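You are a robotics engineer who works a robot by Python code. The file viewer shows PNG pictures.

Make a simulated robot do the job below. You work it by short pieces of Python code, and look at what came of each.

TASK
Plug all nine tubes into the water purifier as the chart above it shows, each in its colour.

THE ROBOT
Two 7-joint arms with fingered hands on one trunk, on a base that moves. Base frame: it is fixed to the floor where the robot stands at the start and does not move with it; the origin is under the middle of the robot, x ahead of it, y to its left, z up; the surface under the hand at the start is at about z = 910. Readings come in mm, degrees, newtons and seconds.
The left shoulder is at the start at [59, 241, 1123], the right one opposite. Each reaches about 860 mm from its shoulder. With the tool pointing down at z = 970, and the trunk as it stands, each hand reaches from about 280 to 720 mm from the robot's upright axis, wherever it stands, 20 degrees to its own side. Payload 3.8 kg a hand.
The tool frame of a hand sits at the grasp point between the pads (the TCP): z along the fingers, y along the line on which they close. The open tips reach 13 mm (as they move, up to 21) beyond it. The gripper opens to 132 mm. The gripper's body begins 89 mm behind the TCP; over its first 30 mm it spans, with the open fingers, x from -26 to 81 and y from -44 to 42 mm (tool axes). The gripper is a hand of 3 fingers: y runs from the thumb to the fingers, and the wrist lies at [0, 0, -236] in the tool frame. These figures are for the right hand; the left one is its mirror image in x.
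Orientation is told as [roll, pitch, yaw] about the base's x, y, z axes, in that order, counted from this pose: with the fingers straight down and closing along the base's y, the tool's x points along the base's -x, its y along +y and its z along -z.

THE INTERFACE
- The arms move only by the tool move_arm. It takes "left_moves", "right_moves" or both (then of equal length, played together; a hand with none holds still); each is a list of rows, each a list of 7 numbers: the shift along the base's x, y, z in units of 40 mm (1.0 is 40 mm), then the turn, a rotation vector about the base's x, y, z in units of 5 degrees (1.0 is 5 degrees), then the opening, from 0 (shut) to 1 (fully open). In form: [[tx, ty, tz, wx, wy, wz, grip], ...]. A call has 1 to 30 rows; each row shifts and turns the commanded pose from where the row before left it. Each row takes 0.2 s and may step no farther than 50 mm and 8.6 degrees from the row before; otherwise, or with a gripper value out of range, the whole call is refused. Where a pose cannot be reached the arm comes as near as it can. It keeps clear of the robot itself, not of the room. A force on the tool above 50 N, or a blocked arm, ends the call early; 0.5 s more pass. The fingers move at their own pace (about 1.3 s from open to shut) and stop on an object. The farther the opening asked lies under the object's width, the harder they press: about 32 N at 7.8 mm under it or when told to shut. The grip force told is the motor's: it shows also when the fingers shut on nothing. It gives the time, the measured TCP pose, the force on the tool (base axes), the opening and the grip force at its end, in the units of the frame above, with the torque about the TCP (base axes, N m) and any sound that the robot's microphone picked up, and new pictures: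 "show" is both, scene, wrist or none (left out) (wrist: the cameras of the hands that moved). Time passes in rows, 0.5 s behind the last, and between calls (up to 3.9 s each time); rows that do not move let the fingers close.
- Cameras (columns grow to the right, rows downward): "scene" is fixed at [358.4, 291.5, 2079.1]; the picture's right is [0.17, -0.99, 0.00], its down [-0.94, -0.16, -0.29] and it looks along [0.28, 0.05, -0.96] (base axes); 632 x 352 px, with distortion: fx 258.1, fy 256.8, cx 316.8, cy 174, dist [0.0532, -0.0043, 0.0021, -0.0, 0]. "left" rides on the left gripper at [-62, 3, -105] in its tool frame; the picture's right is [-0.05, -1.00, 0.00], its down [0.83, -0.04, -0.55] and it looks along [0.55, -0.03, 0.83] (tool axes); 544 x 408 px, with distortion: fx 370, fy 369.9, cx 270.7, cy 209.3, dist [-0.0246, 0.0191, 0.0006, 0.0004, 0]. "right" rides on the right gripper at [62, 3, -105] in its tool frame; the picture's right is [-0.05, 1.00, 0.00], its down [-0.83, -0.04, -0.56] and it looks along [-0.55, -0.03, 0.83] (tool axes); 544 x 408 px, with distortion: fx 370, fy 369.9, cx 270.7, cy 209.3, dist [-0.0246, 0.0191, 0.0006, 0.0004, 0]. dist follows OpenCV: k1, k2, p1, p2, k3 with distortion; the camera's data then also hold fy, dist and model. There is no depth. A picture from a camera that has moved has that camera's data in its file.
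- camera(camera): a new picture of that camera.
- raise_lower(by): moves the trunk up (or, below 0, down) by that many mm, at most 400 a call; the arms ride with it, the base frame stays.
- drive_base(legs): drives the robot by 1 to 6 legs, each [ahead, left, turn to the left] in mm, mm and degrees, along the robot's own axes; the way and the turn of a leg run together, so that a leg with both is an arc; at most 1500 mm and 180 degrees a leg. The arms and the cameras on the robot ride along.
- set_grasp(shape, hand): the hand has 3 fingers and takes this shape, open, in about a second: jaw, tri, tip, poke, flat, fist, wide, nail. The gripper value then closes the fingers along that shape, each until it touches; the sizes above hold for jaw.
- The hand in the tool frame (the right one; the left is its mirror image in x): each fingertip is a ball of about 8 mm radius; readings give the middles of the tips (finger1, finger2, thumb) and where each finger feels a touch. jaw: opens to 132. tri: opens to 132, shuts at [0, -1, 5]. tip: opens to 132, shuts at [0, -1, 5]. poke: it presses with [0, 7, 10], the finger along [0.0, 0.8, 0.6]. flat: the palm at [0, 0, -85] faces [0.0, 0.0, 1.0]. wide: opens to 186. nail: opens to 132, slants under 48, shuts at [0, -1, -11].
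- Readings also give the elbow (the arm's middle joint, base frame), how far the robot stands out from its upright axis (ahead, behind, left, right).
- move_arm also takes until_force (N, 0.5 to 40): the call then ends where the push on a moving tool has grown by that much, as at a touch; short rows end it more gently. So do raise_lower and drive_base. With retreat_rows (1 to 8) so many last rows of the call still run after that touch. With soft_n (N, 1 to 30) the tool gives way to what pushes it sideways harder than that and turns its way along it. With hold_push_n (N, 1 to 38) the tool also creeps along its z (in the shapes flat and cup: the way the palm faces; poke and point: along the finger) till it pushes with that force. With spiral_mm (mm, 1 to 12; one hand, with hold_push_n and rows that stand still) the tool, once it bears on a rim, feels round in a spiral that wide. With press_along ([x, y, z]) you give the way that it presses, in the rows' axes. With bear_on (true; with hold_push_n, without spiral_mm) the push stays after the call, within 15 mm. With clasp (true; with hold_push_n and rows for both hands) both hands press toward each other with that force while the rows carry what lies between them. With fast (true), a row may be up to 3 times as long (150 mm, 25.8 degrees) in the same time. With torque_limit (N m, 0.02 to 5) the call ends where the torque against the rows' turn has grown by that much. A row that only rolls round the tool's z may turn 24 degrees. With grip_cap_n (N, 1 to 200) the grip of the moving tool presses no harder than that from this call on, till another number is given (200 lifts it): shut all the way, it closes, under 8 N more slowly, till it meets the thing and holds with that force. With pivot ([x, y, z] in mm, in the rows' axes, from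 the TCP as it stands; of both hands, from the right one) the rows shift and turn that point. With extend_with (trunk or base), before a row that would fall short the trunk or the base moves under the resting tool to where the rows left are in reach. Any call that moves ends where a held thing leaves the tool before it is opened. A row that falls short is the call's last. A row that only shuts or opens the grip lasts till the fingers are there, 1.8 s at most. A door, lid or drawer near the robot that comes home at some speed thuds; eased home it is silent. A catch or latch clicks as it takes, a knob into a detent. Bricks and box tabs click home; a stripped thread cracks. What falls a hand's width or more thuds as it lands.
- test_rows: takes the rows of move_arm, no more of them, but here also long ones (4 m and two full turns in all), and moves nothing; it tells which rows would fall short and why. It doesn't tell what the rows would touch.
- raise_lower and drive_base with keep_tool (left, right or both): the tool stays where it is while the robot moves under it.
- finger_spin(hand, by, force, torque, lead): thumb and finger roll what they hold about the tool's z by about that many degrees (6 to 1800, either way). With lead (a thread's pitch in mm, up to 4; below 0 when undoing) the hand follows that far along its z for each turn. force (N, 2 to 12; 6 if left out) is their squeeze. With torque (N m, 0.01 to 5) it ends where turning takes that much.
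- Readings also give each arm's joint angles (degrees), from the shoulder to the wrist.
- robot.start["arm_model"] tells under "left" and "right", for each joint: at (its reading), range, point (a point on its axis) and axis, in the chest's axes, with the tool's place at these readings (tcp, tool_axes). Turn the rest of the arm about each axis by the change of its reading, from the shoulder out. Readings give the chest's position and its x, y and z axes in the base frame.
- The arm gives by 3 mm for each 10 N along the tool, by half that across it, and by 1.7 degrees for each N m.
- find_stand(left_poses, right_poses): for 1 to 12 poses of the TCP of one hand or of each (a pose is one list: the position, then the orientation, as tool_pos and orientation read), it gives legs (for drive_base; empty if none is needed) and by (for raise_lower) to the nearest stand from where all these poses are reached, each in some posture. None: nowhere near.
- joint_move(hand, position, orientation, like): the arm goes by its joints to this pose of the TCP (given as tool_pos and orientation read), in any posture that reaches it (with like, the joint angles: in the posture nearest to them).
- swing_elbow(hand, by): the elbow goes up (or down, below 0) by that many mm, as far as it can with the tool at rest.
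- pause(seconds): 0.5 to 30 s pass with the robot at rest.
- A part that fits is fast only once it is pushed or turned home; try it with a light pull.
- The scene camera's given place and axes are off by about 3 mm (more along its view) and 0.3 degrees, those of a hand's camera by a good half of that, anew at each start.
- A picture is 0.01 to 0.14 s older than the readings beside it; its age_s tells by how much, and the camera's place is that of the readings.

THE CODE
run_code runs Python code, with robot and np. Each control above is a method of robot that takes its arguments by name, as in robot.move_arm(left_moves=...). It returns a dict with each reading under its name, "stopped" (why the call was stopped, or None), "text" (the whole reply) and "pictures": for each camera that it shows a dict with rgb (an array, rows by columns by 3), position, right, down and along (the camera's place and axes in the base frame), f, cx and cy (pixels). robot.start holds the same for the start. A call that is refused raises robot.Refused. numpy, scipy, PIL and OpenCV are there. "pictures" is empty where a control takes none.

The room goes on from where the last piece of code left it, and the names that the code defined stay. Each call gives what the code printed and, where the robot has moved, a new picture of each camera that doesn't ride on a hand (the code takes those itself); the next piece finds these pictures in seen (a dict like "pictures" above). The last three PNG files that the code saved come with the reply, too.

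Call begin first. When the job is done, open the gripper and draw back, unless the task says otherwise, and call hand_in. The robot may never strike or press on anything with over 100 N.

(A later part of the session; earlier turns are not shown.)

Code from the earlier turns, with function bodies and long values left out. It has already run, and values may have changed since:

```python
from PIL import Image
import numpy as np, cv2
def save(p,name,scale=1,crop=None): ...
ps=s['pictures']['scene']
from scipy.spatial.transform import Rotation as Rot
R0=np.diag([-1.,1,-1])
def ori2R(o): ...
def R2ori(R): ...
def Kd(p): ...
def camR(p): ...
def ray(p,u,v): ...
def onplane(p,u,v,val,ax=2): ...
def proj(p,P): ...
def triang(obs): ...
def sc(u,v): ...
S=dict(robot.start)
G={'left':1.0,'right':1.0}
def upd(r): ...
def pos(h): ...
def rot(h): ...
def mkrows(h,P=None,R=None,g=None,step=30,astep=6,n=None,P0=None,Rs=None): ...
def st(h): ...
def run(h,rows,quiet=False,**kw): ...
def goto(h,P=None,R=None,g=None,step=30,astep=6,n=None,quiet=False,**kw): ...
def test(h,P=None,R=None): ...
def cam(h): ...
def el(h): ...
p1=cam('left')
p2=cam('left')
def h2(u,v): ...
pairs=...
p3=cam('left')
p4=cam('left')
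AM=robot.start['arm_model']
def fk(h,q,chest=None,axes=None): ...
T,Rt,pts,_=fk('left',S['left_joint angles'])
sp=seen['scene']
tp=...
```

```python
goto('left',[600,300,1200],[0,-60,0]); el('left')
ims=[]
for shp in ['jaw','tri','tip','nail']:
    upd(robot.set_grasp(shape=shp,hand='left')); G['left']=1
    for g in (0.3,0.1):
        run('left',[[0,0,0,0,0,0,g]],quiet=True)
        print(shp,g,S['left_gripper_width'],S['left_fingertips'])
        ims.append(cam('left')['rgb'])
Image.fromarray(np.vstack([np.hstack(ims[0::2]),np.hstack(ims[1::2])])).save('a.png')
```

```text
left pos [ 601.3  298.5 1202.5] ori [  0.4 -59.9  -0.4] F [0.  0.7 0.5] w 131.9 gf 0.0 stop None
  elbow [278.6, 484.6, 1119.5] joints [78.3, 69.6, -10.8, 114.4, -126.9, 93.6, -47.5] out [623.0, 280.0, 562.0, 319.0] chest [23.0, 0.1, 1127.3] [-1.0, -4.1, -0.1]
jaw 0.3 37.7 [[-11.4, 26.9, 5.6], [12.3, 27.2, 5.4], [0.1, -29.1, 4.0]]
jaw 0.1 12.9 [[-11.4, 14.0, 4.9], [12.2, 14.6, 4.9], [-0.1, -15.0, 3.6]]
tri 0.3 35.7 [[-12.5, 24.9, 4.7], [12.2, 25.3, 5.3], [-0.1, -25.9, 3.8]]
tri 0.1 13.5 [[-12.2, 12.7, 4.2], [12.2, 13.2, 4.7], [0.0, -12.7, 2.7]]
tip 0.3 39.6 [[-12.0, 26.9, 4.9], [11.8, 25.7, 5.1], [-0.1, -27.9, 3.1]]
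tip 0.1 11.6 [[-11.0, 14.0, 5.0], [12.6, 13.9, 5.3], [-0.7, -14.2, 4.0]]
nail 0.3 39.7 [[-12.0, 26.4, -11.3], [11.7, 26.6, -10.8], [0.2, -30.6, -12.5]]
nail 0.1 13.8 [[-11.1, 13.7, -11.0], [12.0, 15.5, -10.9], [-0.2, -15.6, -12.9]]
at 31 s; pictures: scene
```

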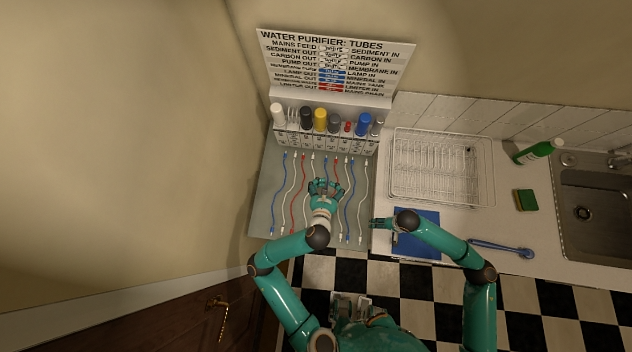

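View /workdir/runs/start0/a.png

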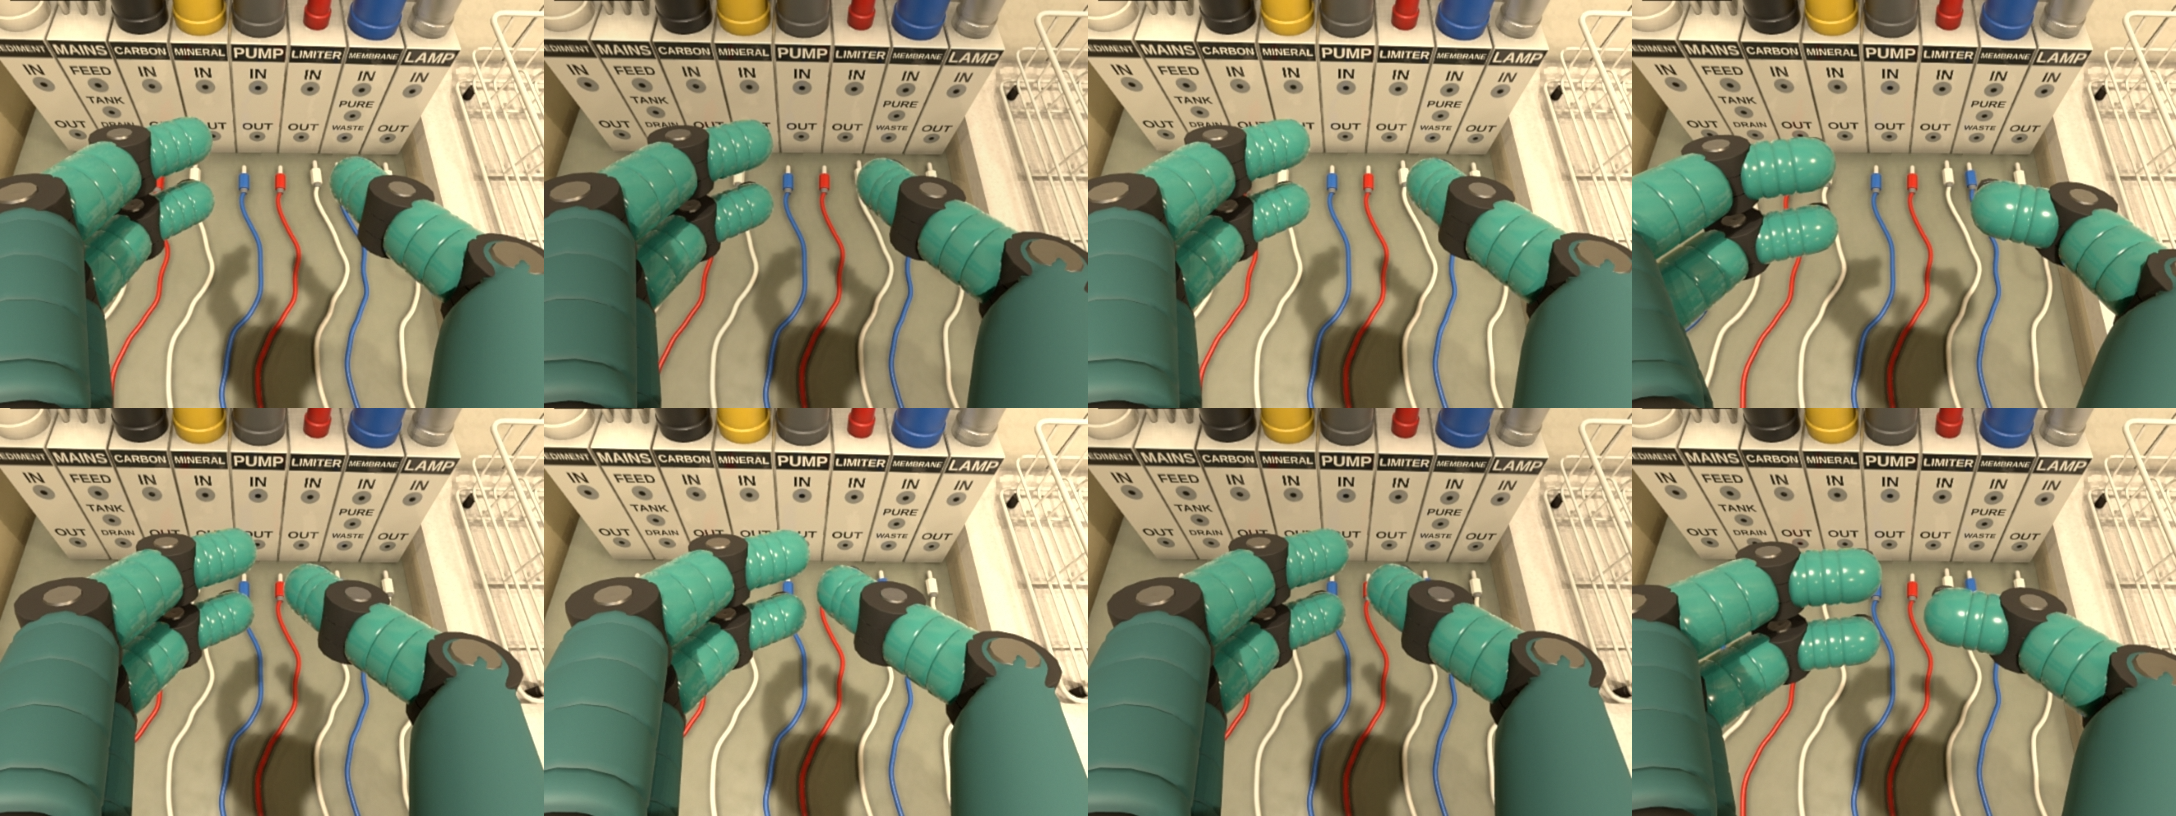

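```python
upd(robot.set_grasp(shape='jaw',hand='left')); G['left']=1
goto('left',[520,300,1000],[0,-35,0]); el('left')
pa=cam('left'); save(pa,'a.png',2)
goto('left',[460,270,910],[0,-30,0]); el('left')
pb=cam('left'); save(pb,'b.png',2)
```

```text
left pos [518.6 299.5 998.6] ori [ -0.4 -35.2   0.2] F [ 0.1  0.6 -0.5] w 131.4 gf 0.1 stop None
  elbow [225.2, 510.9, 1048.6] joints [54.3, 69.6, -8.6, 126.1, -118.8, 97.8, -40.3] out [552.0, 280.0, 587.0, 319.0] chest [22.8, 0.1, 1127.4] [-1.0, -4.1, -0.1]
left pos [457.4 271.1 911.9] ori [  0.3 -30.   -0.1] F [0.5 0.4 0.7] w 131.4 gf 0.1 stop None
  elbow [197.4, 508.2, 1006.9] joints [43.9, 65.9, -14.3, 136.7, -126.3, 98.1, -32.0] out [552.0, 280.0, 584.0, 319.0] chest [23.4, 0.7, 1129.8] [-1.0, -4.1, -0.1]
at 35 s; pictures: scene, a.png, b.png
```

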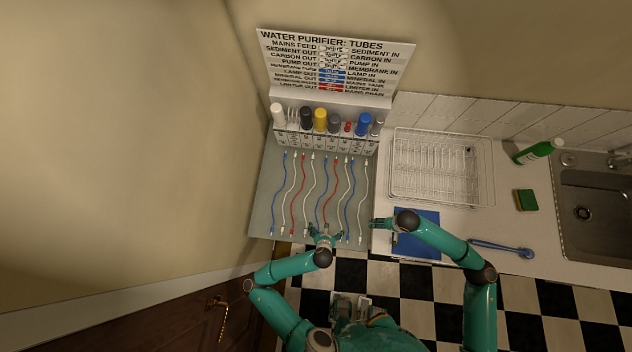

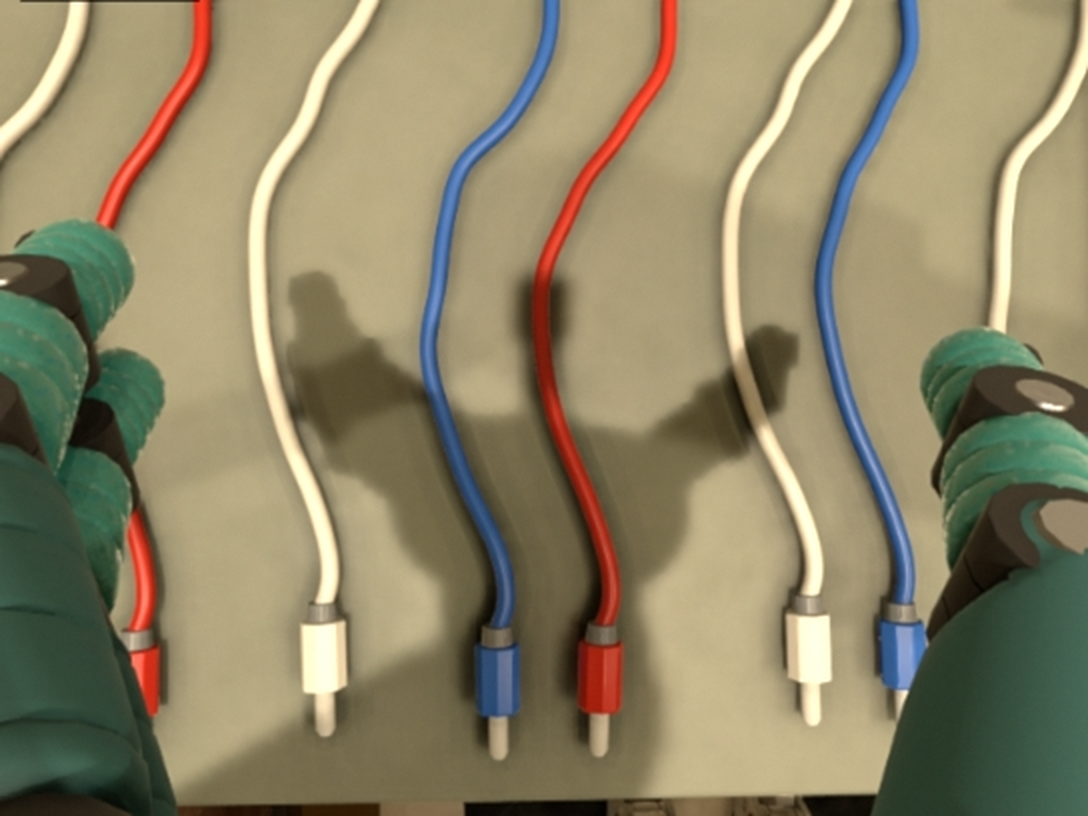

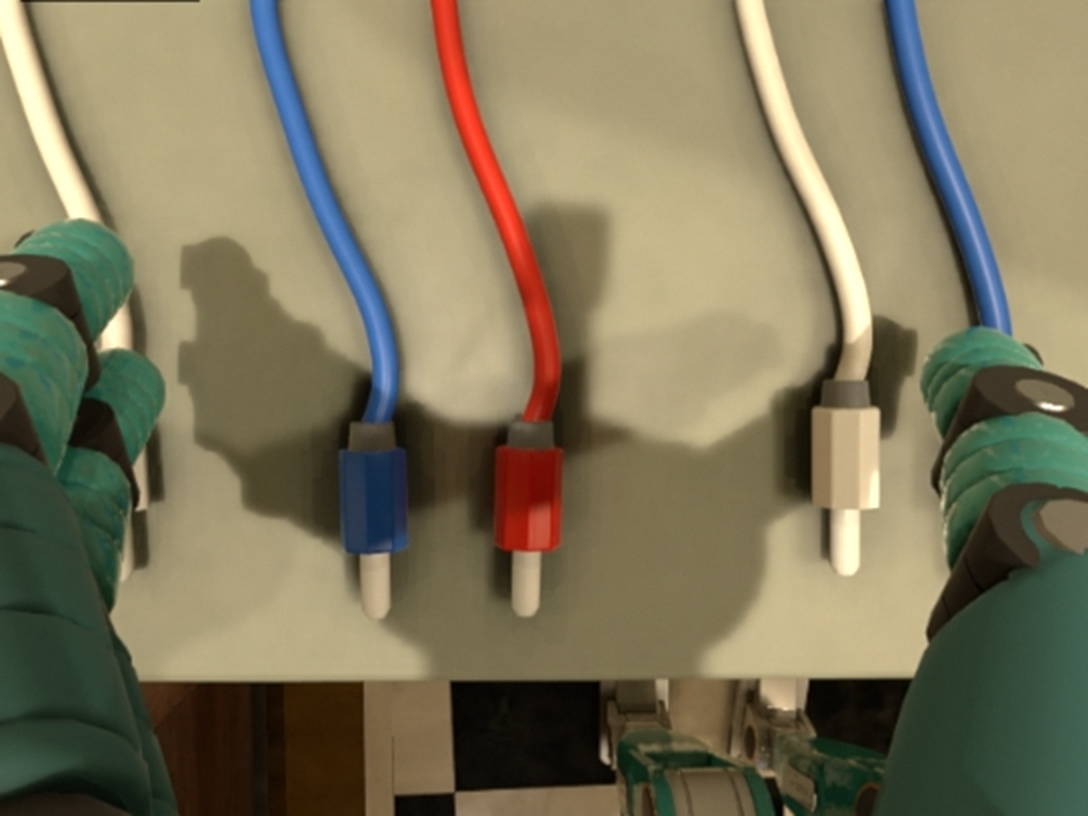

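```python
for a,b in [((598,755),(525,616)),((499,759),(377,618)),((812,725),(845,575))]:
    print(triang([(pa,*h2(*a)),(pb,*h2(*b))]))
save(pb,'a.png',8,(160,195,300,320))
for n,uv in dict(tip=(525,617),bf=(527,549),br=(529,450),cr=(531,424),l=(495,500),r=(562,500),sl=(512,580),sr=(540,580),cl=(508,438),crr=(554,438),tl=(525,400),tr=(555,400)).items():
    print(n,onplane(pb,*h2(*uv),870))
```

```text
(array([405.5, 271.4, 876.6]), [array([-0.8,  1.3]), array([ 1.3, -1.8])])
(array([403.9, 303.3, 877.8]), [array([-0.4,  1. ]), array([ 0.7, -1.4])])
(array([411.3, 193.2, 857.7]), [array([-1.1, -0.5]), array([1.6, 0.6])])
tip [402.2 271.8 870. ]
bf [417.8 272.  870. ]
br [440.1 272.6 870. ]
cr [445.9 272.4 870. ]
l [428.6 279.7 870. ]
r [429.2 264.7 870. ]
sl [410.6 275.1 870. ]
sr [410.8 268.8 870. ]
cl [442.6 277.4 870. ]
crr [443.  267.2 870. ]
tl [451.2 274.  870. ]
tr [451.5 267.4 870. ]
at 35 s; pictures: a.png
```

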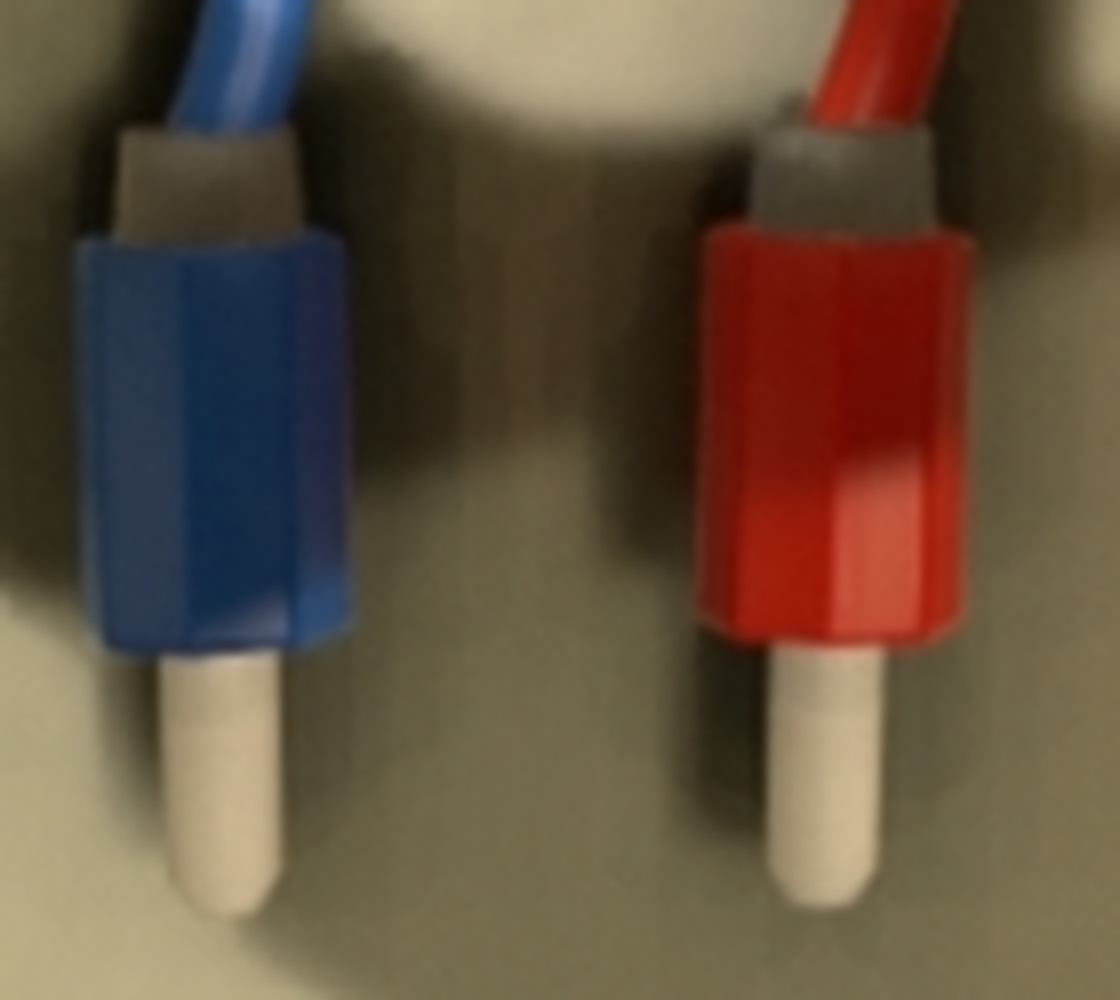

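```python
print(test('right',[330,-280,1030],[0,0,0]))
goto('right',[480,-30,1030],[0,0,0]);
goto('right',[330,-280,1030],[0,0,0]); el('right')
goto('left',[470,250,1000],[0,-20,0]); el('left')
goto('left',[420,120,1000],[0,20,0]); el('left')
pa=cam('left'); save(pa,'a.png',2)
goto('left',[400,270,1000],[0,20,25]); el('left')
pb=cam('left'); save(pb,'b.png',2)
```

```text
every row is in reach
right fingertips at the last pose, as now bent (base frame): [[319.0, -206.0, 1025.0], [343.0, -206.0, 1025.0], [330.0, -355.0, 1026.0]]
right pos [ 477.6  -30.1 1031.5] ori [ 0.  -0.1 -0.1] F [ 0.1 -0.8  0.5] w 132.0 gf 0.0 stop None
right pos [ 331.9 -280.6 1027.9] ori [ 0.1 -0.1  0. ] F [ 0.   0.2 -0.5] w 132.0 gf 0.0 stop None
  elbow [171.1, -531.4, 1226.6] joints [94.5, 98.4, -50.5, 134.0, 114.8, -95.2, -27.7] out [482.0, 280.0, 583.0, 599.0] chest [21.3, 0.6, 1132.3] [-1.1, -4.1, -0.1]
left pos [469.9 248.  998.7] ori [ -0.1 -19.9  -0.1] F [-0.5  2.  -0.5] w 131.4 gf 0.2 stop None
  elbow [260.3, 491.8, 1098.8] joints [71.3, 71.1, -25.9, 125.2, -101.8, 104.5, -27.8] out [509.0, 280.0, 566.0, 598.0] chest [21.7, -0.2, 1130.6] [-1.0, -4.1, -0.1]
left pos [424.4 119.6 999.8] ori [ 0.1 19.9  0. ] F [-0.1  0.  -0.1] w 131.4 gf 0.1 stop None
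  elbow [361.2, 377.8, 1170.1] joints [103.3, 53.7, -63.0, 96.0, -65.7, 106.9, -19.9] out [560.0, 280.0, 443.0, 599.0] chest [21.4, 0.7, 1133.2] [-1.0, -4.1, -0.1]
left pos [ 397.6  273.6 1001.9] ori [-0.2 20.3 24.9] F [ 0.4 -0.6  1.2] w 131.4 gf 0.1 stop None
  elbow [241.8, 503.1, 1193.0] joints [95.2, 83.7, -62.9, 106.3, -59.7, 100.4, -16.5] out [531.0, 280.0, 571.0, 599.0] chest [21.2, -0.5, 1134.2] [-1.0, -4.1, -0.1]
at 43 s; pictures: scene, a.png, b.png
```

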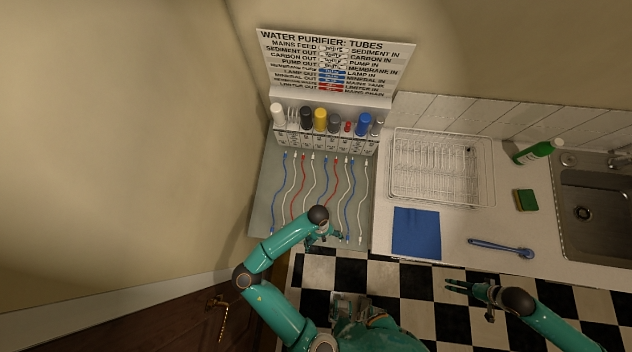

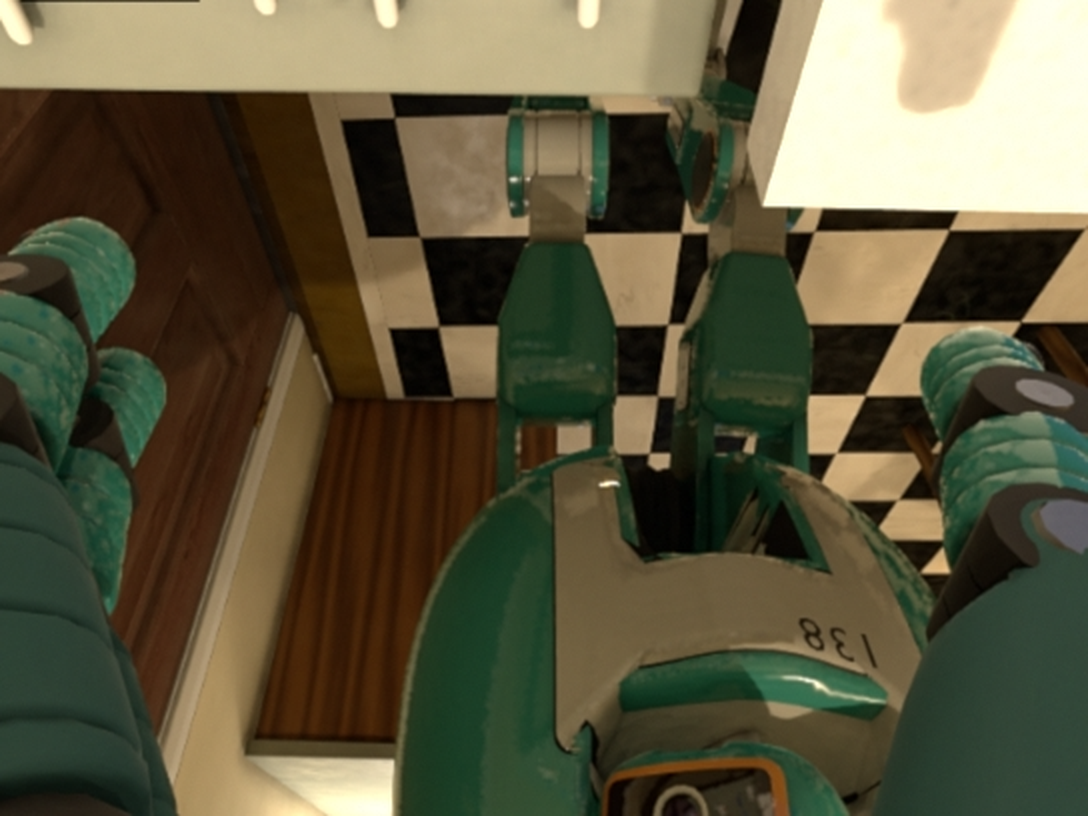

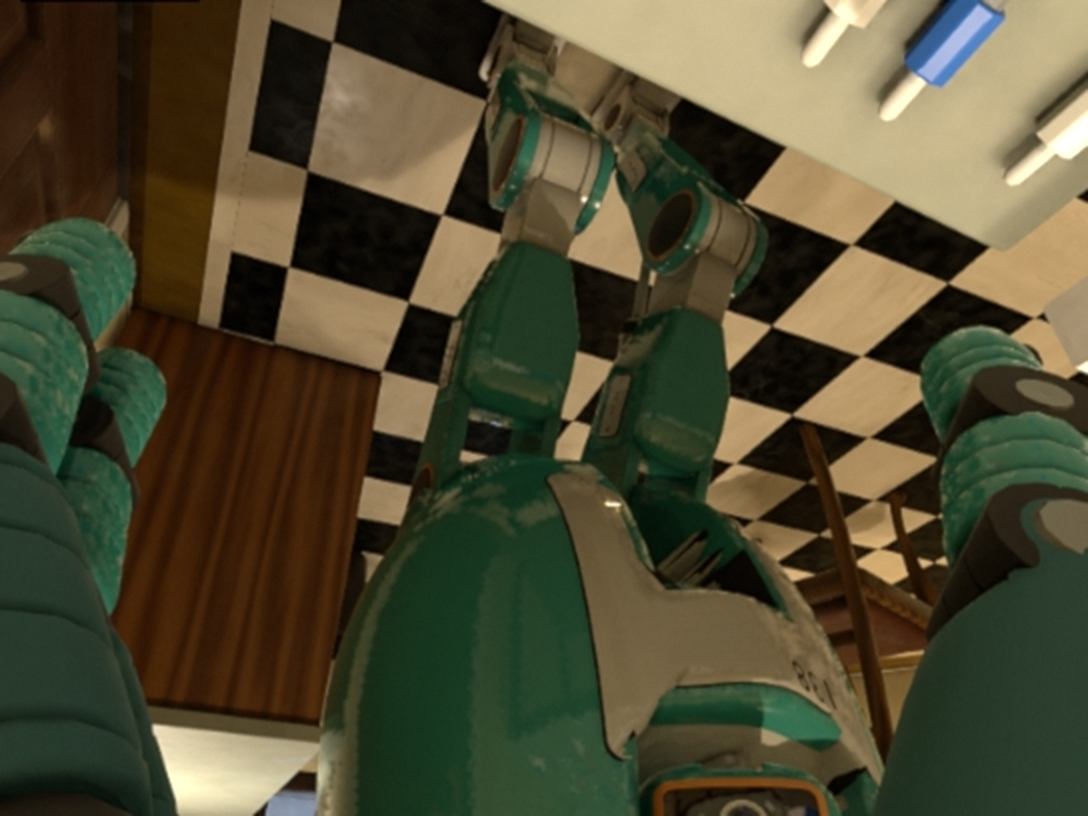

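```python
for n,a,b in [('belly',(608,484),(612,503)),('plate',(560,750),(620,757)),('138',(838,640),(815,680)),('knee',(558,150),(565,150)),('orange',(780,770),(820,790)),('matcorner',(697,96),(1003,249)),('b7tip',(386,26),(886,120))]:
    print(n,triang([(pa,*h2(*a)),(pb,*h2(*b))]))
print('counter',onplane(pa,*h2(762,206),910),onplane(pa,*h2(820,0),910))
sp=seen['scene']
for uv in [(373,258),(378,142),(540,280)]: print(onplane(sp,*uv,910))
```

```text
belly (array([103.5,  64.7, 822.9]), [array([-0. , -0.5]), array([-0.1,  0.5])])
plate (array([153.2,  99.2, 999.1]), [array([0. , 0.4]), array([ 0. , -0.4])])
138 (array([155.4, -42.6, 942. ]), [array([-0.1, -0.9]), array([0. , 0.8])])
knee (array([ 98.3,  99.8, 435.4]), [array([-0.5, -3.3]), array([-0.6,  3.2])])
orange (array([ 195.5,   12.2, 1012.8]), [array([-0.1, -0.5]), array([0. , 0.4])])
matcorner (array([394.8,  73.5, 858.7]), [array([-0.1, -1.8]), array([-0.6,  1.3])])
b7tip (array([416.7, 165.5, 872.1]), [array([-0.1, -0.5]), array([-0.2,  0.4])])
counter [392.   60.6 910. ] [445.9  63.5 910. ]
[372.5  50.3 910. ]
[914.8  84.7 910. ]
[ 414.9 -617.1  910. ]
at 43 s; pictures: none, as the robot has not moved
```

```python
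from scipy.optimize import least_squares
def Rz(a): return Rot.from_euler('z',a,degrees=True).as_matrix()
def Ry(a): return Rot.from_euler('y',a,degrees=True).as_matrix()
def Rx(a): return Rot.from_euler('x',a,degrees=True).as_matrix()
def RG(h,psi,th,roll=0):
    return Rz(psi)@Rx(roll)@Ry(-th)@(Rz(180) if h=='left' else np.eye(3))@R0
def chestat(bx,by,hd,z=1130):
    return Rz(hd)@np.array([23.5,0,0])+[bx,by,z], (Rz(hd)@Ry(20)).T
def ik(h,P,R,q0,ch=None,elz=None,w=0.002):
    ch=(None,None) if ch is None else ch
    lo,hi=np.array(AM[h]['range']).T
    def f(q):
        T,Rt,pts,_=fk(h,q,*ch)
        r=[*(T-P),*(Rot.from_matrix(Rt@R.T).as_rotvec()*200),*((q-q0)*w)]
        if elz is not None: r.append((pts[3][2]-elz)*0.02)
        return r
    s=least_squares(f,np.clip(q0,lo+3,hi-3),bounds=(lo+2,hi-2))
    T,Rt,pts,_=fk(h,s.x,*ch)
    return s.x,np.linalg.norm(s.fun[:6]),pts[3]
for st_ in [(210,0,0),(210,0,-15),(200,50,-15),(150,0,-25)]:
    ch=chestat(*st_); print('stand',st_)
    for P in ([828,553,903],[828,553,993],[838,340,903],[848,131,903],[848,131,993]):
        q,e,elb=ik('left',np.array(P),RG('left',2.8,13),np.array([90,50,-30,70,-90,90,140.]),ch)
        print(P,q,round(e,1),elb)
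```

```text
stand (210, 0, 0)
[828, 553, 903] [  76.3   71.4  -39.5   49.2 -101.7   83.4   85.7] 0.0 [ 484.2  485.2 1106.9]
[828, 553, 993] [  87.6   73.   -40.7   45.8 -103.1   92.8   84.1] 0.0 [ 494.3  477.4 1149.7]
[838, 340, 903] [  78.8   63.4  -43.5   78.4 -107.9   88.7  121.3] 0.0 [ 513.4  454.5 1088.2]
[848, 131, 903] [  91.3   41.1  -52.6   75.1 -114.4   92.9  141.2] 0.0 [ 583.   333.5 1083.6]
[848, 131, 993] [  99.8   42.3  -50.1   73.  -109.6  100.6  140. ] 0.0 [ 589.9  326.2 1132.1]
stand (210, 0, -15)
[828, 553, 903] [ 46.6 100.9 -41.1  64.3 -73.   67.5  87.9] 0.0 [ 483.3  497.7 1174.2]
[828, 553, 993] [ 59.5 104.  -42.   61.4 -75.5  80.1  87.2] 0.0 [ 482.3  492.8 1200.1]
[838, 340, 903] [ 56.5  90.5 -35.3  93.2 -95.5  78.3 127.5] 0.0 [ 521.1  478.2 1138.7]
[848, 131, 903] [  76.7   63.2  -43.1   93.8 -110.9   94.9  149.9] 0.0 [ 617.8  363.4 1079.7]
[848, 131, 993] [  86.1   64.7  -40.8   91.8 -105.2  103.8  148.8] 0.0 [ 627.2  354.3 1121.9]
stand (200, 50, -15)
[828, 553, 903] [ 49.8 100.  -41.   72.1 -78.4  68.2  97.9] 0.0 [ 478.4  545.2 1172.7]
[828, 553, 993] [ 61.  102.8 -40.1  69.5 -79.3  80.9  96.6] 0.0 [ 477.1  541.  1197.3]
[838, 340, 903] [  61.8   82.9  -35.3   93.6 -101.2   84.4  133.1] 0.0 [ 538.7  506.1 1114.1]
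[848, 131, 903] [  82.    55.9  -46.5   88.  -113.2   95.9  151.8] 0.0 [ 626.9  369.5 1077.6]
[848, 131, 993] [  91.1   57.3  -44.3   86.  -107.8  104.3  150.7] 0.0 [ 635.1  360.4 1122.8]
stand (150, 0, -25)
[828, 553, 903] [ 36.8 102.1 -40.5  47.7 -61.8  67.2  77.4] 0.0 [ 495.8  450.3 1172.9]
[828, 553, 993] [ 54.9 105.7 -46.6  43.7 -67.6  79.5  76.9] 0.0 [ 496.6  442.9 1202. ]
[838, 340, 903] [ 54.7 101.9 -45.8  84.2 -83.5  67.5 120.5] 0.0 [ 508.1  438.7 1184.2]
[848, 131, 903] [  70.1   73.7  -38.9   87.5 -107.6   90.4  144.5] 0.0 [ 591.7  344.7 1096.1]
[848, 131, 993] [  79.8   75.4  -37.2   85.4 -103.8  100.4  142.7] 0.0 [ 599.   335.4 1132.6]
at 43 s; pictures: none, as the robot has not moved
```

```python
goto('left',[450,270,1050],[0,0,60],g=0.4); el('left')
goto('left',[470,280,1050],RG('left',-60,0)); el('left')
goto('left',[490,300,1050],RG('left',0,13)); el('left')
r=upd(robot.drive_base(legs=[[150,0,-5]])); print(r['text'])
```

```text
left pos [ 451.   269.1 1047.2] ori [-0.2 -0.3 60.4] F [-0.3 -0.6 -0.6] w 49.0 gf 0.0 stop None
  elbow [254.1, 488.0, 1225.7] joints [108.1, 82.8, -66.0, 109.1, -72.2, 99.3, 23.8] out [518.0, 280.0, 556.0, 599.0] chest [22.1, 0.1, 1132.3] [-1.0, -4.1, -0.1]
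left pos [ 469.6  278.8 1050.5] ori [  0.2   0.  119.9] F [ 0.2 -0.2 -0.1] w 53.1 gf 0.2 stop None
  elbow [254.6, 483.0, 1235.8] joints [110.1, 81.5, -69.7, 103.4, -72.2, 99.0, 78.8] out [537.0, 280.0, 552.0, 599.0] chest [21.3, -0.0, 1132.5] [-1.0, -4.1, -0.1]
left pos [ 489.9  298.9 1050.7] ori [  0.1  13.1 179.8] F [-0.4  0.6 -0.2] w 53.1 gf 0.1 stop None
  elbow [222.5, 501.0, 1238.3] joints [109.2, 88.7, -70.8, 111.1, -80.6, 87.7, 138.3] out [513.0, 280.0, 575.0, 599.0] chest [19.8, 0.4, 1135.4] [-1.0, -4.1, -0.1]
t: 56.3
left_tool_pos: [652.3, 251.7, 1051.7]
left_orientation: [0.0, 13.1, 174.9]
left_force: [-0.2, 0.8, 0.8]
left_ft_torque: [0.0, 0.02, 0.02]
left_gripper_width: 53.1
left_gripper_force: 0.0
left_shape: jaw
left_fingertips: [[-12.1, 33.6, 5.2], [11.1, 34.1, 5.4], [0.7, -36.1, 4.9]]
left_joint angles: [109.2, 88.6, -70.8, 111.0, -80.6, 87.8, 138.1]
left_elbow: [401.0, 479.1, 1240.1]
right_tool_pos: [446.7, -313.0, 1029.6]
right_orientation: [0.0, 0.0, -5.0]
right_force: [-0.1, 0.2, -0.1]
right_ft_torque: [-0.03, 0.03, -0.03]
right_gripper_width: 132.0
right_gripper_force: 0.0
right_shape: jaw
right_fingertips: [[12.1, 74.3, 4.9], [-11.9, 73.9, 5.1], [-0.1, -75.3, 4.2]]
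right_joint angles: [94.5, 98.1, -51.5, 134.0, 114.3, -94.9, -27.6]
right_elbow: [265.6, -547.9, 1226.8]
trunk travel left (down, up): [-431.0, 50.0]
robot x, y, heading: [134.2, -6.6, -4.6]
stands out: [513.0, 280.0, 575.0, 599.0]
chest position: [159.4, -6.9, 1135.6]
chest axes: [[0.9427, -0.0787, -0.3241], [0.0832, 0.9965, 0.0], [0.323, -0.027, 0.946]]
stops so far: 1
stopped in leg 1: the robot was blocked (the scanner: something stands in the base's way); the commanded pose is now the measured one
at 56 s; pictures: scene
```

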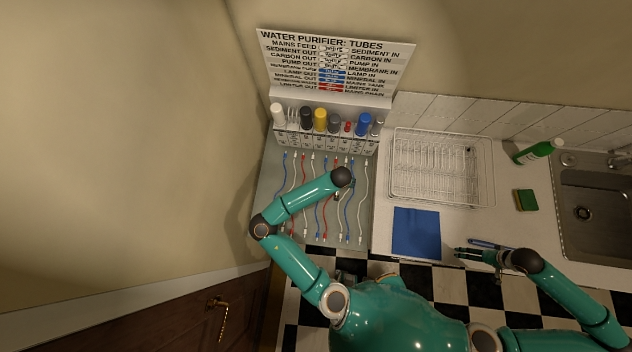

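```python
for st_ in [(134,-6,-5),(125,40,-20),(125,80,-25),(125,60,-30)]:
    ch=chestat(*st_); print('stand',st_)
    for P in ([828,553,903],[828,553,993],[838,340,903],[848,131,903],[848,131,993]):
        q,e,elb=ik('left',np.array(P),RG('left',2.8,13),np.array([90,50,-30,70,-90,90,140.]),ch)
        print(P,q,round(e,1),elb)
goto('left',[740,330,980],RG('left',2.8,13)); el('left')
pa=cam('left'); save(pa,'a.png',2)
```

```text
stand (134, -6, -5)
[828, 553, 903] [ 96.3  61.9 -89.5  10.9 -64.2  72.9  66.8] 12.2 [ 501.7  388.3 1133.6]
[828, 553, 993] [106.   64.5 -89.4  10.9 -70.1  80.4  67.6] 15.6 [ 499.5  386.4 1180.8]
[838, 340, 903] [  84.3   59.9  -45.5   56.6 -108.6   85.7  109.8] 0.0 [ 493.8  397.2 1099.2]
[848, 131, 903] [  94.9   39.7  -52.7   53.8 -114.2   87.9  128.7] 0.0 [ 539.6  280.6 1099.7]
[848, 131, 993] [ 103.4   40.8  -51.5   51.  -111.6   95.6  126.7] 0.0 [ 543.3  271.8 1148.4]
stand (125, 40, -20)
[828, 553, 903] [ 56.2  87.5 -31.2  45.5 -90.8  78.7  85.5] 0.0 [ 483.5  483.5 1125.7]
[828, 553, 993] [ 71.   90.1 -34.6  41.5 -95.2  89.5  83.4] 0.0 [ 492.4  472.9 1162.9]
[838, 340, 903] [  64.7   81.1  -36.4   75.4 -101.3   83.4  121.9] 0.0 [ 510.8  455.3 1112.3]
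[848, 131, 903] [  83.3   58.1  -46.2   71.8 -112.8   91.4  140.2] 0.0 [ 577.8  329.4 1089.6]
[848, 131, 993] [  92.4   59.5  -45.1   69.5 -109.9  100.1  138.4] 0.0 [ 583.7  320.1 1133.5]
stand (125, 80, -25)
[828, 553, 903] [ 45.7 101.  -41.8  59.7 -72.6  67.5  93.3] 0.0 [ 479.7  523.5 1173.4]
[828, 553, 993] [ 58.9 104.  -42.8  56.6 -76.3  80.2  92.2] 0.0 [ 478.5  518.5 1199.4]
[838, 340, 903] [ 59.1  87.1 -35.3  82.1 -98.1  81.  128.8] 0.0 [ 525.2  485.7 1127.3]
[848, 131, 903] [  81.    61.   -44.9   75.3 -112.6   92.4  145.2] 0.0 [ 596.7  348.  1088.8]
[848, 131, 993] [  90.2   62.6  -43.7   73.  -109.5  101.2  143.3] 0.0 [ 602.5  338.3 1131.7]
stand (125, 60, -30)
[828, 553, 903] [ 51.9 109.7 -67.7  58.2 -52.1  58.9  83. ] 0.0 [ 494.   481.2 1209.3]
[828, 553, 993] [ 66.3 113.1 -67.1  54.8 -60.6  73.2  84.3] 0.0 [ 483.9  481.6 1229.4]
[838, 340, 903] [ 55.2 102.  -46.3  85.1 -84.7  68.1 126.5] 0.0 [ 519.8  465.8 1185.1]
[848, 131, 903] [  72.4   71.7  -40.    82.6 -109.1   91.1  146.6] 0.0 [ 600.3  352.3 1095.1]
[848, 131, 993] [  82.    73.4  -38.7   80.4 -105.9  100.8  144.6] 0.0 [ 606.4  342.4 1133. ]
left pos [739.1 329.3 980.2] ori [   0.3   13.1 -177.4] F [-0.1  0.4  1.8] w 53.1 gf 0.1 stop None
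  elbow [421.5, 473.5, 1202.9] joints [101.8, 85.3, -74.3, 91.2, -86.1, 80.2, 127.4] out [598.0, 280.0, 571.0, 598.0] chest [162.7, -8.2, 1125.7] [134.3, -6.5, -4.6]
at 58 s; pictures: scene, a.png
```

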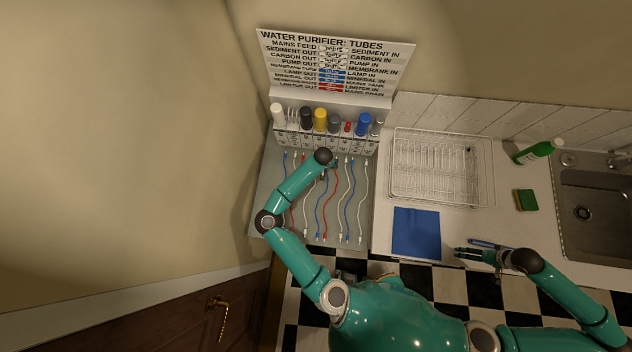

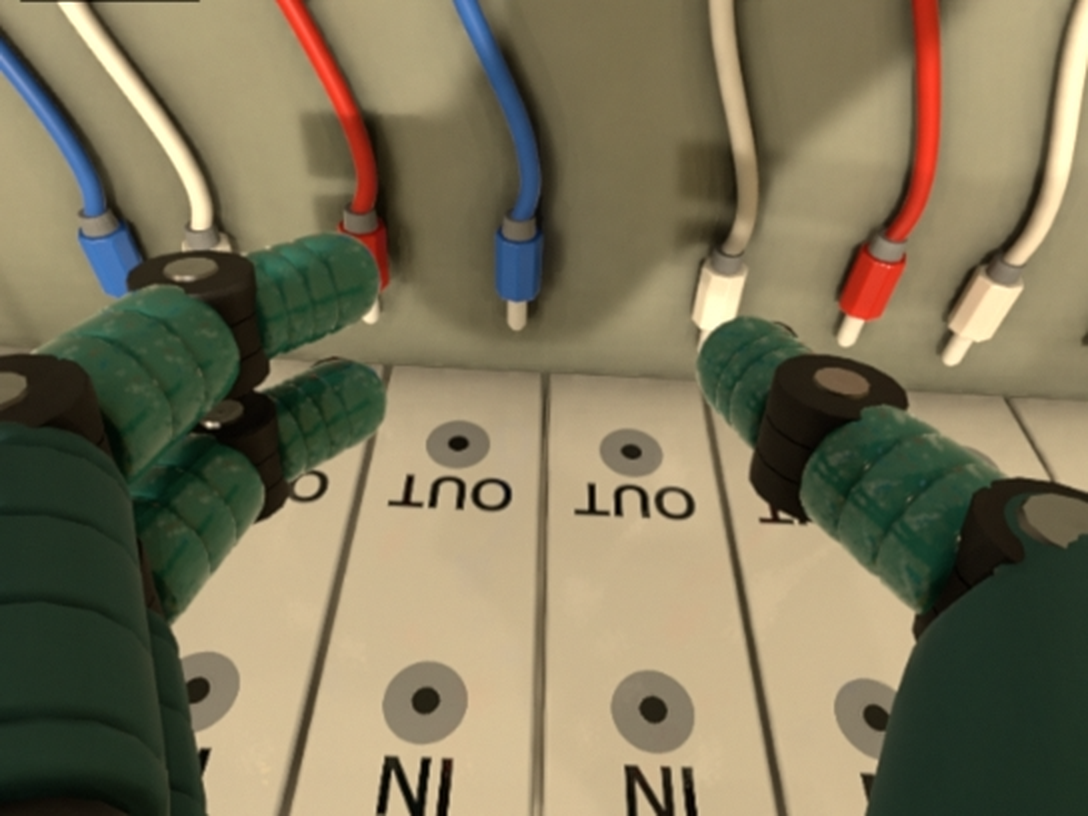

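```python
views=[p1,p2,p3,pa]
for P,ps_,th in [([760,250,1000],-10,25),([740,420,1010],15,25),([770,340,930],2.8,13),([720,200,980],2.8,20)]:
    goto('left',P,RG('left',ps_,th),g=1.0); upd(robot.pause(seconds=0.5))
    views.append(cam('left'))
el('left')
PU=np.array([853.5,342.5,899.,2.8,60.,46.])  # x,y at middle, z bottom row, yaw, pitch y, pitch z
def port(name,PU_=None):
    q=PU if PU_ is None else PU_
    i=int(name[0]); j='BMT'.index(name[1]); a=np.radians(q[3]); s=(3.5-i)*q[4]
    return np.array([q[0]-np.sin(a)*s,q[1]+np.cos(a)*s,q[2]+j*q[5]])
PORTS=[f'{i}{r}' for i in range(8) for r in 'BT']+['1M','6M']
def rectify(p,C,e1,e2,half,res):
    n=int(half*res); g=np.arange(-n,n+1)/res
    A,B=np.meshgrid(g,g); P=C+A.reshape(-1,1)*e1+B.reshape(-1,1)*e2
    uv=proj(p,P).reshape(2*n+1,2*n+1,2).astype(np.float32)
    return cv2.remap(p['rgb'],uv[...,0],uv[...,1],cv2.INTER_CUBIC),uv
def faceaxes():
    a=np.radians(PU[3]); return np.array([np.cos(a),np.sin(a),0]),np.array([-np.sin(a),np.cos(a),0]),np.array([0,0,1.])
def subpix(m):
    j,i=np.unravel_index(m.argmax(),m.shape); di=dj=0
    if 0<i<m.shape[1]-1: di=.5*(m[j,i-1]-m[j,i+1])/(m[j,i-1]-2*m[j,i]+m[j,i+1])
    if 0<j<m.shape[0]-1: dj=.5*(m[j-1,i]-m[j+1,i])/(m[j-1,i]-2*m[j,i]+m[j+1,i])
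    return i+di,j+dj,m[j,i]
def findport(p,name,srch=7):
    nx,ey,ez=faceaxes(); C=port(name); res=3
    if (C-p['position'])@p['along']<20: return None
    im,uv=rectify(p,C,-ey,-ez,13+srch,res)
    c=uv[uv.shape[0]//2,uv.shape[1]//2]
    if not(15<c[0]<529 and 15<c[1]<393): return None
    g=np.arange(-13*res,13*res+1)/res; rr=np.hypot(*np.meshgrid(g,g))
    t=cv2.GaussianBlur(np.where(rr<3.6,.2,np.where(rr<10.5,.68,1.)).astype(np.float32),(0,0),1.5)
    m=cv2.matchTemplate(im.astype(np.float32).mean(2),t,cv2.TM_CCOEFF_NORMED)
    i,j,sc_=subpix(m); X=C-ey*(i/res-srch)-ez*(j/res-srch)
    return proj(p,X)[0],sc_,X
obs=[]
for k,p in enumerate(views):
    o=[]
    for n in PORTS:
        f=findport(p,n)
        if f and f[1]>0.88: obs.append((k,n,f[0])); o.append((n,round(float(f[1]),2)))
    print(k,o)
def corr(p,c):
    q=dict(p); M=camR(p); q['position']=np.array(p['position'])+M@c[:3]
    M=M@Rot.from_rotvec(np.radians(c[3:6])).as_matrix(); q['right'],q['down'],q['along']=M.T; return q
def resid(x):
    vs=[corr(p,x[6:]) for p in views]
    return np.concatenate([proj(vs[k],port(n,x[:6]))[0]-uv for k,n,uv in obs]+[x[6:9]/3,x[9:]/0.4])
s=least_squares(resid,np.r_[PU,np.zeros(6)],loss='soft_l1')
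print(np.round(s.x,2).tolist(),np.sqrt(np.mean(s.fun**2)))
for k in range(len(views)):
    print(k,np.mean([s.fun[2*i:2*i+2] for i,o in enumerate(obs) if o[0]==k],axis=0))
```

```text
left pos [761.9 249.7 998.7] ori [ -0.1  24.9 170.1] F [0.3 0.5 0.4] w 131.6 gf 0.1 stop None
left pos [ 737.4  420.9 1010.5] ori [  -0.1   24.9 -165.2] F [ 0.6 -0.4 -0.3] w 131.6 gf 0.2 stop None
left pos [771.8 341.5 930.4] ori [   0.1   13.  -177.1] F [-0.8 -1.1  0.3] w 131.6 gf 0.0 stop None
left pos [719.6 200.5 980.2] ori [  -0.5   20.  -177.3] F [ 0.1 -0.2  0.1] w 131.6 gf 0.0 stop None
  elbow [463.4, 439.9, 1200.4] joints [106.1, 76.1, -75.2, 106.5, -96.4, 80.1, 153.6] out [596.0, 280.0, 538.0, 598.0] chest [161.7, -7.6, 1128.5] [134.2, -6.6, -4.6]
0 [('1B', 0.98), ('2B', 0.97), ('3B', 0.97), ('4B', 0.97), ('5B', 0.97), ('6B', 0.97), ('7B', 0.96), ('1M', 0.98), ('6M', 0.96)]
1 [('1B', 0.97), ('1T', 0.98), ('2B', 0.97), ('2T', 0.98), ('3B', 0.97), ('3T', 0.97), ('4B', 0.97), ('4T', 0.98), ('5B', 0.97), ('5T', 0.97), ('6B', 0.97), ('6T', 0.97), ('7B', 0.97), ('7T', 0.97), ('1M', 0.98), ('6M', 0.98)]
2 [('0B', 0.97), ('1B', 0.97), ('1T', 0.98), ('2B', 0.97), ('2T', 0.98), ('3B', 0.97), ('3T', 0.97), ('4B', 0.97), ('4T', 0.98), ('5B', 0.97), ('5T', 0.98), ('6B', 0.97), ('6T', 0.98), ('7B', 0.96), ('7T', 0.97), ('1M', 0.98), ('6M', 0.98)]
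3 [('3B', 0.96), ('3T', 0.95), ('4B', 0.96), ('4T', 0.95)]
4 [('3B', 0.95), ('4B', 0.96), ('4T', 0.95), ('5B', 0.96), ('5T', 0.95), ('6B', 0.96), ('6T', 0.96), ('7B', 0.95), ('7T', 0.95), ('6M', 0.97)]
5 [('0B', 0.97), ('0T', 0.97), ('1B', 0.97), ('1T', 0.97), ('2B', 0.96), ('2T', 0.96), ('3B', 0.97), ('3T', 0.96), ('1M', 0.97)]
6 [('2B', 0.95), ('3B', 0.95), ('4B', 0.95)]
7 [('4B', 0.96), ('5B', 0.96), ('5T', 0.96), ('6B', 0.96), ('6T', 0.96), ('7B', 0.94), ('7T', 0.95), ('6M', 0.96)]
[851.42, 341.61, 898.37, 2.53, 60.03, 45.34, -0.34, -1.5, 2.09, -0.48, 0.18, -0.18] 0.8113708735718278
0 [ 1.3 -0.3]
1 [-0.9 -0.1]
2 [0.3 0.3]
3 [1.7 0.2]
4 [-0.6 -1. ]
5 [ 0.7 -0.2]
6 [-1.4  0.5]
7 [-0.2  1.4]
at 66 s; pictures: scene
```

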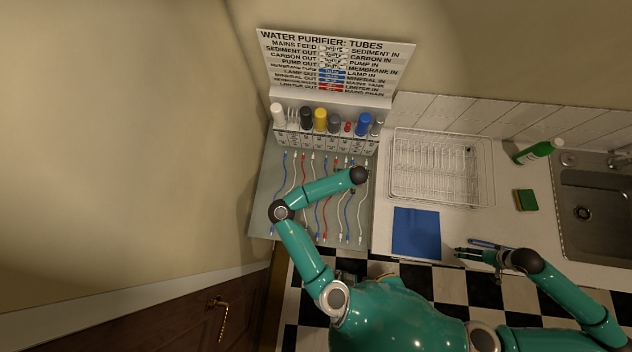

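```python
PU=s.x[:6].copy(); CC=s.x[6:].copy()
def lc():
    return corr(cam('left'),CC)
goto('left',[740,340,1000],RG('left',2.5,13),g=0.4)
r=upd(robot.drive_base(legs=[[-25,65,-17]],keep_tool='left')); print(r['stopped']); st('left'); el('left'); st('right'); el('right')
for n in ('0B','0T','7B','7T'):
    print(n,test('left',port(n)+[-12,0,5],RG('left',2.5,13))[:200])
```

```text
left pos [739.9 338.3 998.3] ori [   0.2   13.1 -177.5] F [ 0.4 -0.9 -0.3] w 58.7 gf 11.9 stop None
None
left pos [740.4 337.8 998.6] ori [   0.5   13.2 -177.4] F [-0.5 -0.3 -0.2] w 53.2 gf 0.1 stop None
  elbow [448.1, 516.2, 1227.3] joints [95.8, 107.6, -72.8, 105.2, -82.9, 78.7, 136.4] out [505.0, 280.0, 612.0, 598.0] chest [149.1, 56.2, 1129.5] [129.4, 57.4, -22.0]
right pos [ 332.5 -320.7 1029.1] ori [  0.   -0.1 -21.9] F [-0.3 -0.5  0.2] w 132.0 gf 0.0 stop None
  elbow [92.3, -490.8, 1224.7] joints [96.2, 98.6, -51.7, 134.0, 115.1, -95.3, -27.6] out [505.0, 280.0, 612.0, 598.0] chest [149.1, 56.2, 1129.5] [129.4, 57.4, -22.0]
0B every row is in reach
left fingertips at the last pose, as now bent (base frame): [[821.0, 517.0, 896.0], [844.0, 518.0, 901.0], [830.0, 586.0, 899.0]]
0T every row is in reach
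left fingertips at the last pose, as now bent (base frame): [[821.0, 517.0, 986.0], [844.0, 518.0, 992.0], [830.0, 586.0, 990.0]]
7B every row is in reach
left fingertips at the last pose, as now bent (base frame): [[840.0, 97.0, 896.0], [863.0, 98.0, 901.0], [848.0, 167.0, 899.0]]
7T every row is in reach
left fingertips at the last pose, as now bent (base frame): [[840.0, 97.0, 986.0], [863.0, 98.0, 992.0], [848.0, 167.0, 990.0]]
at 70 s; pictures: scene
```

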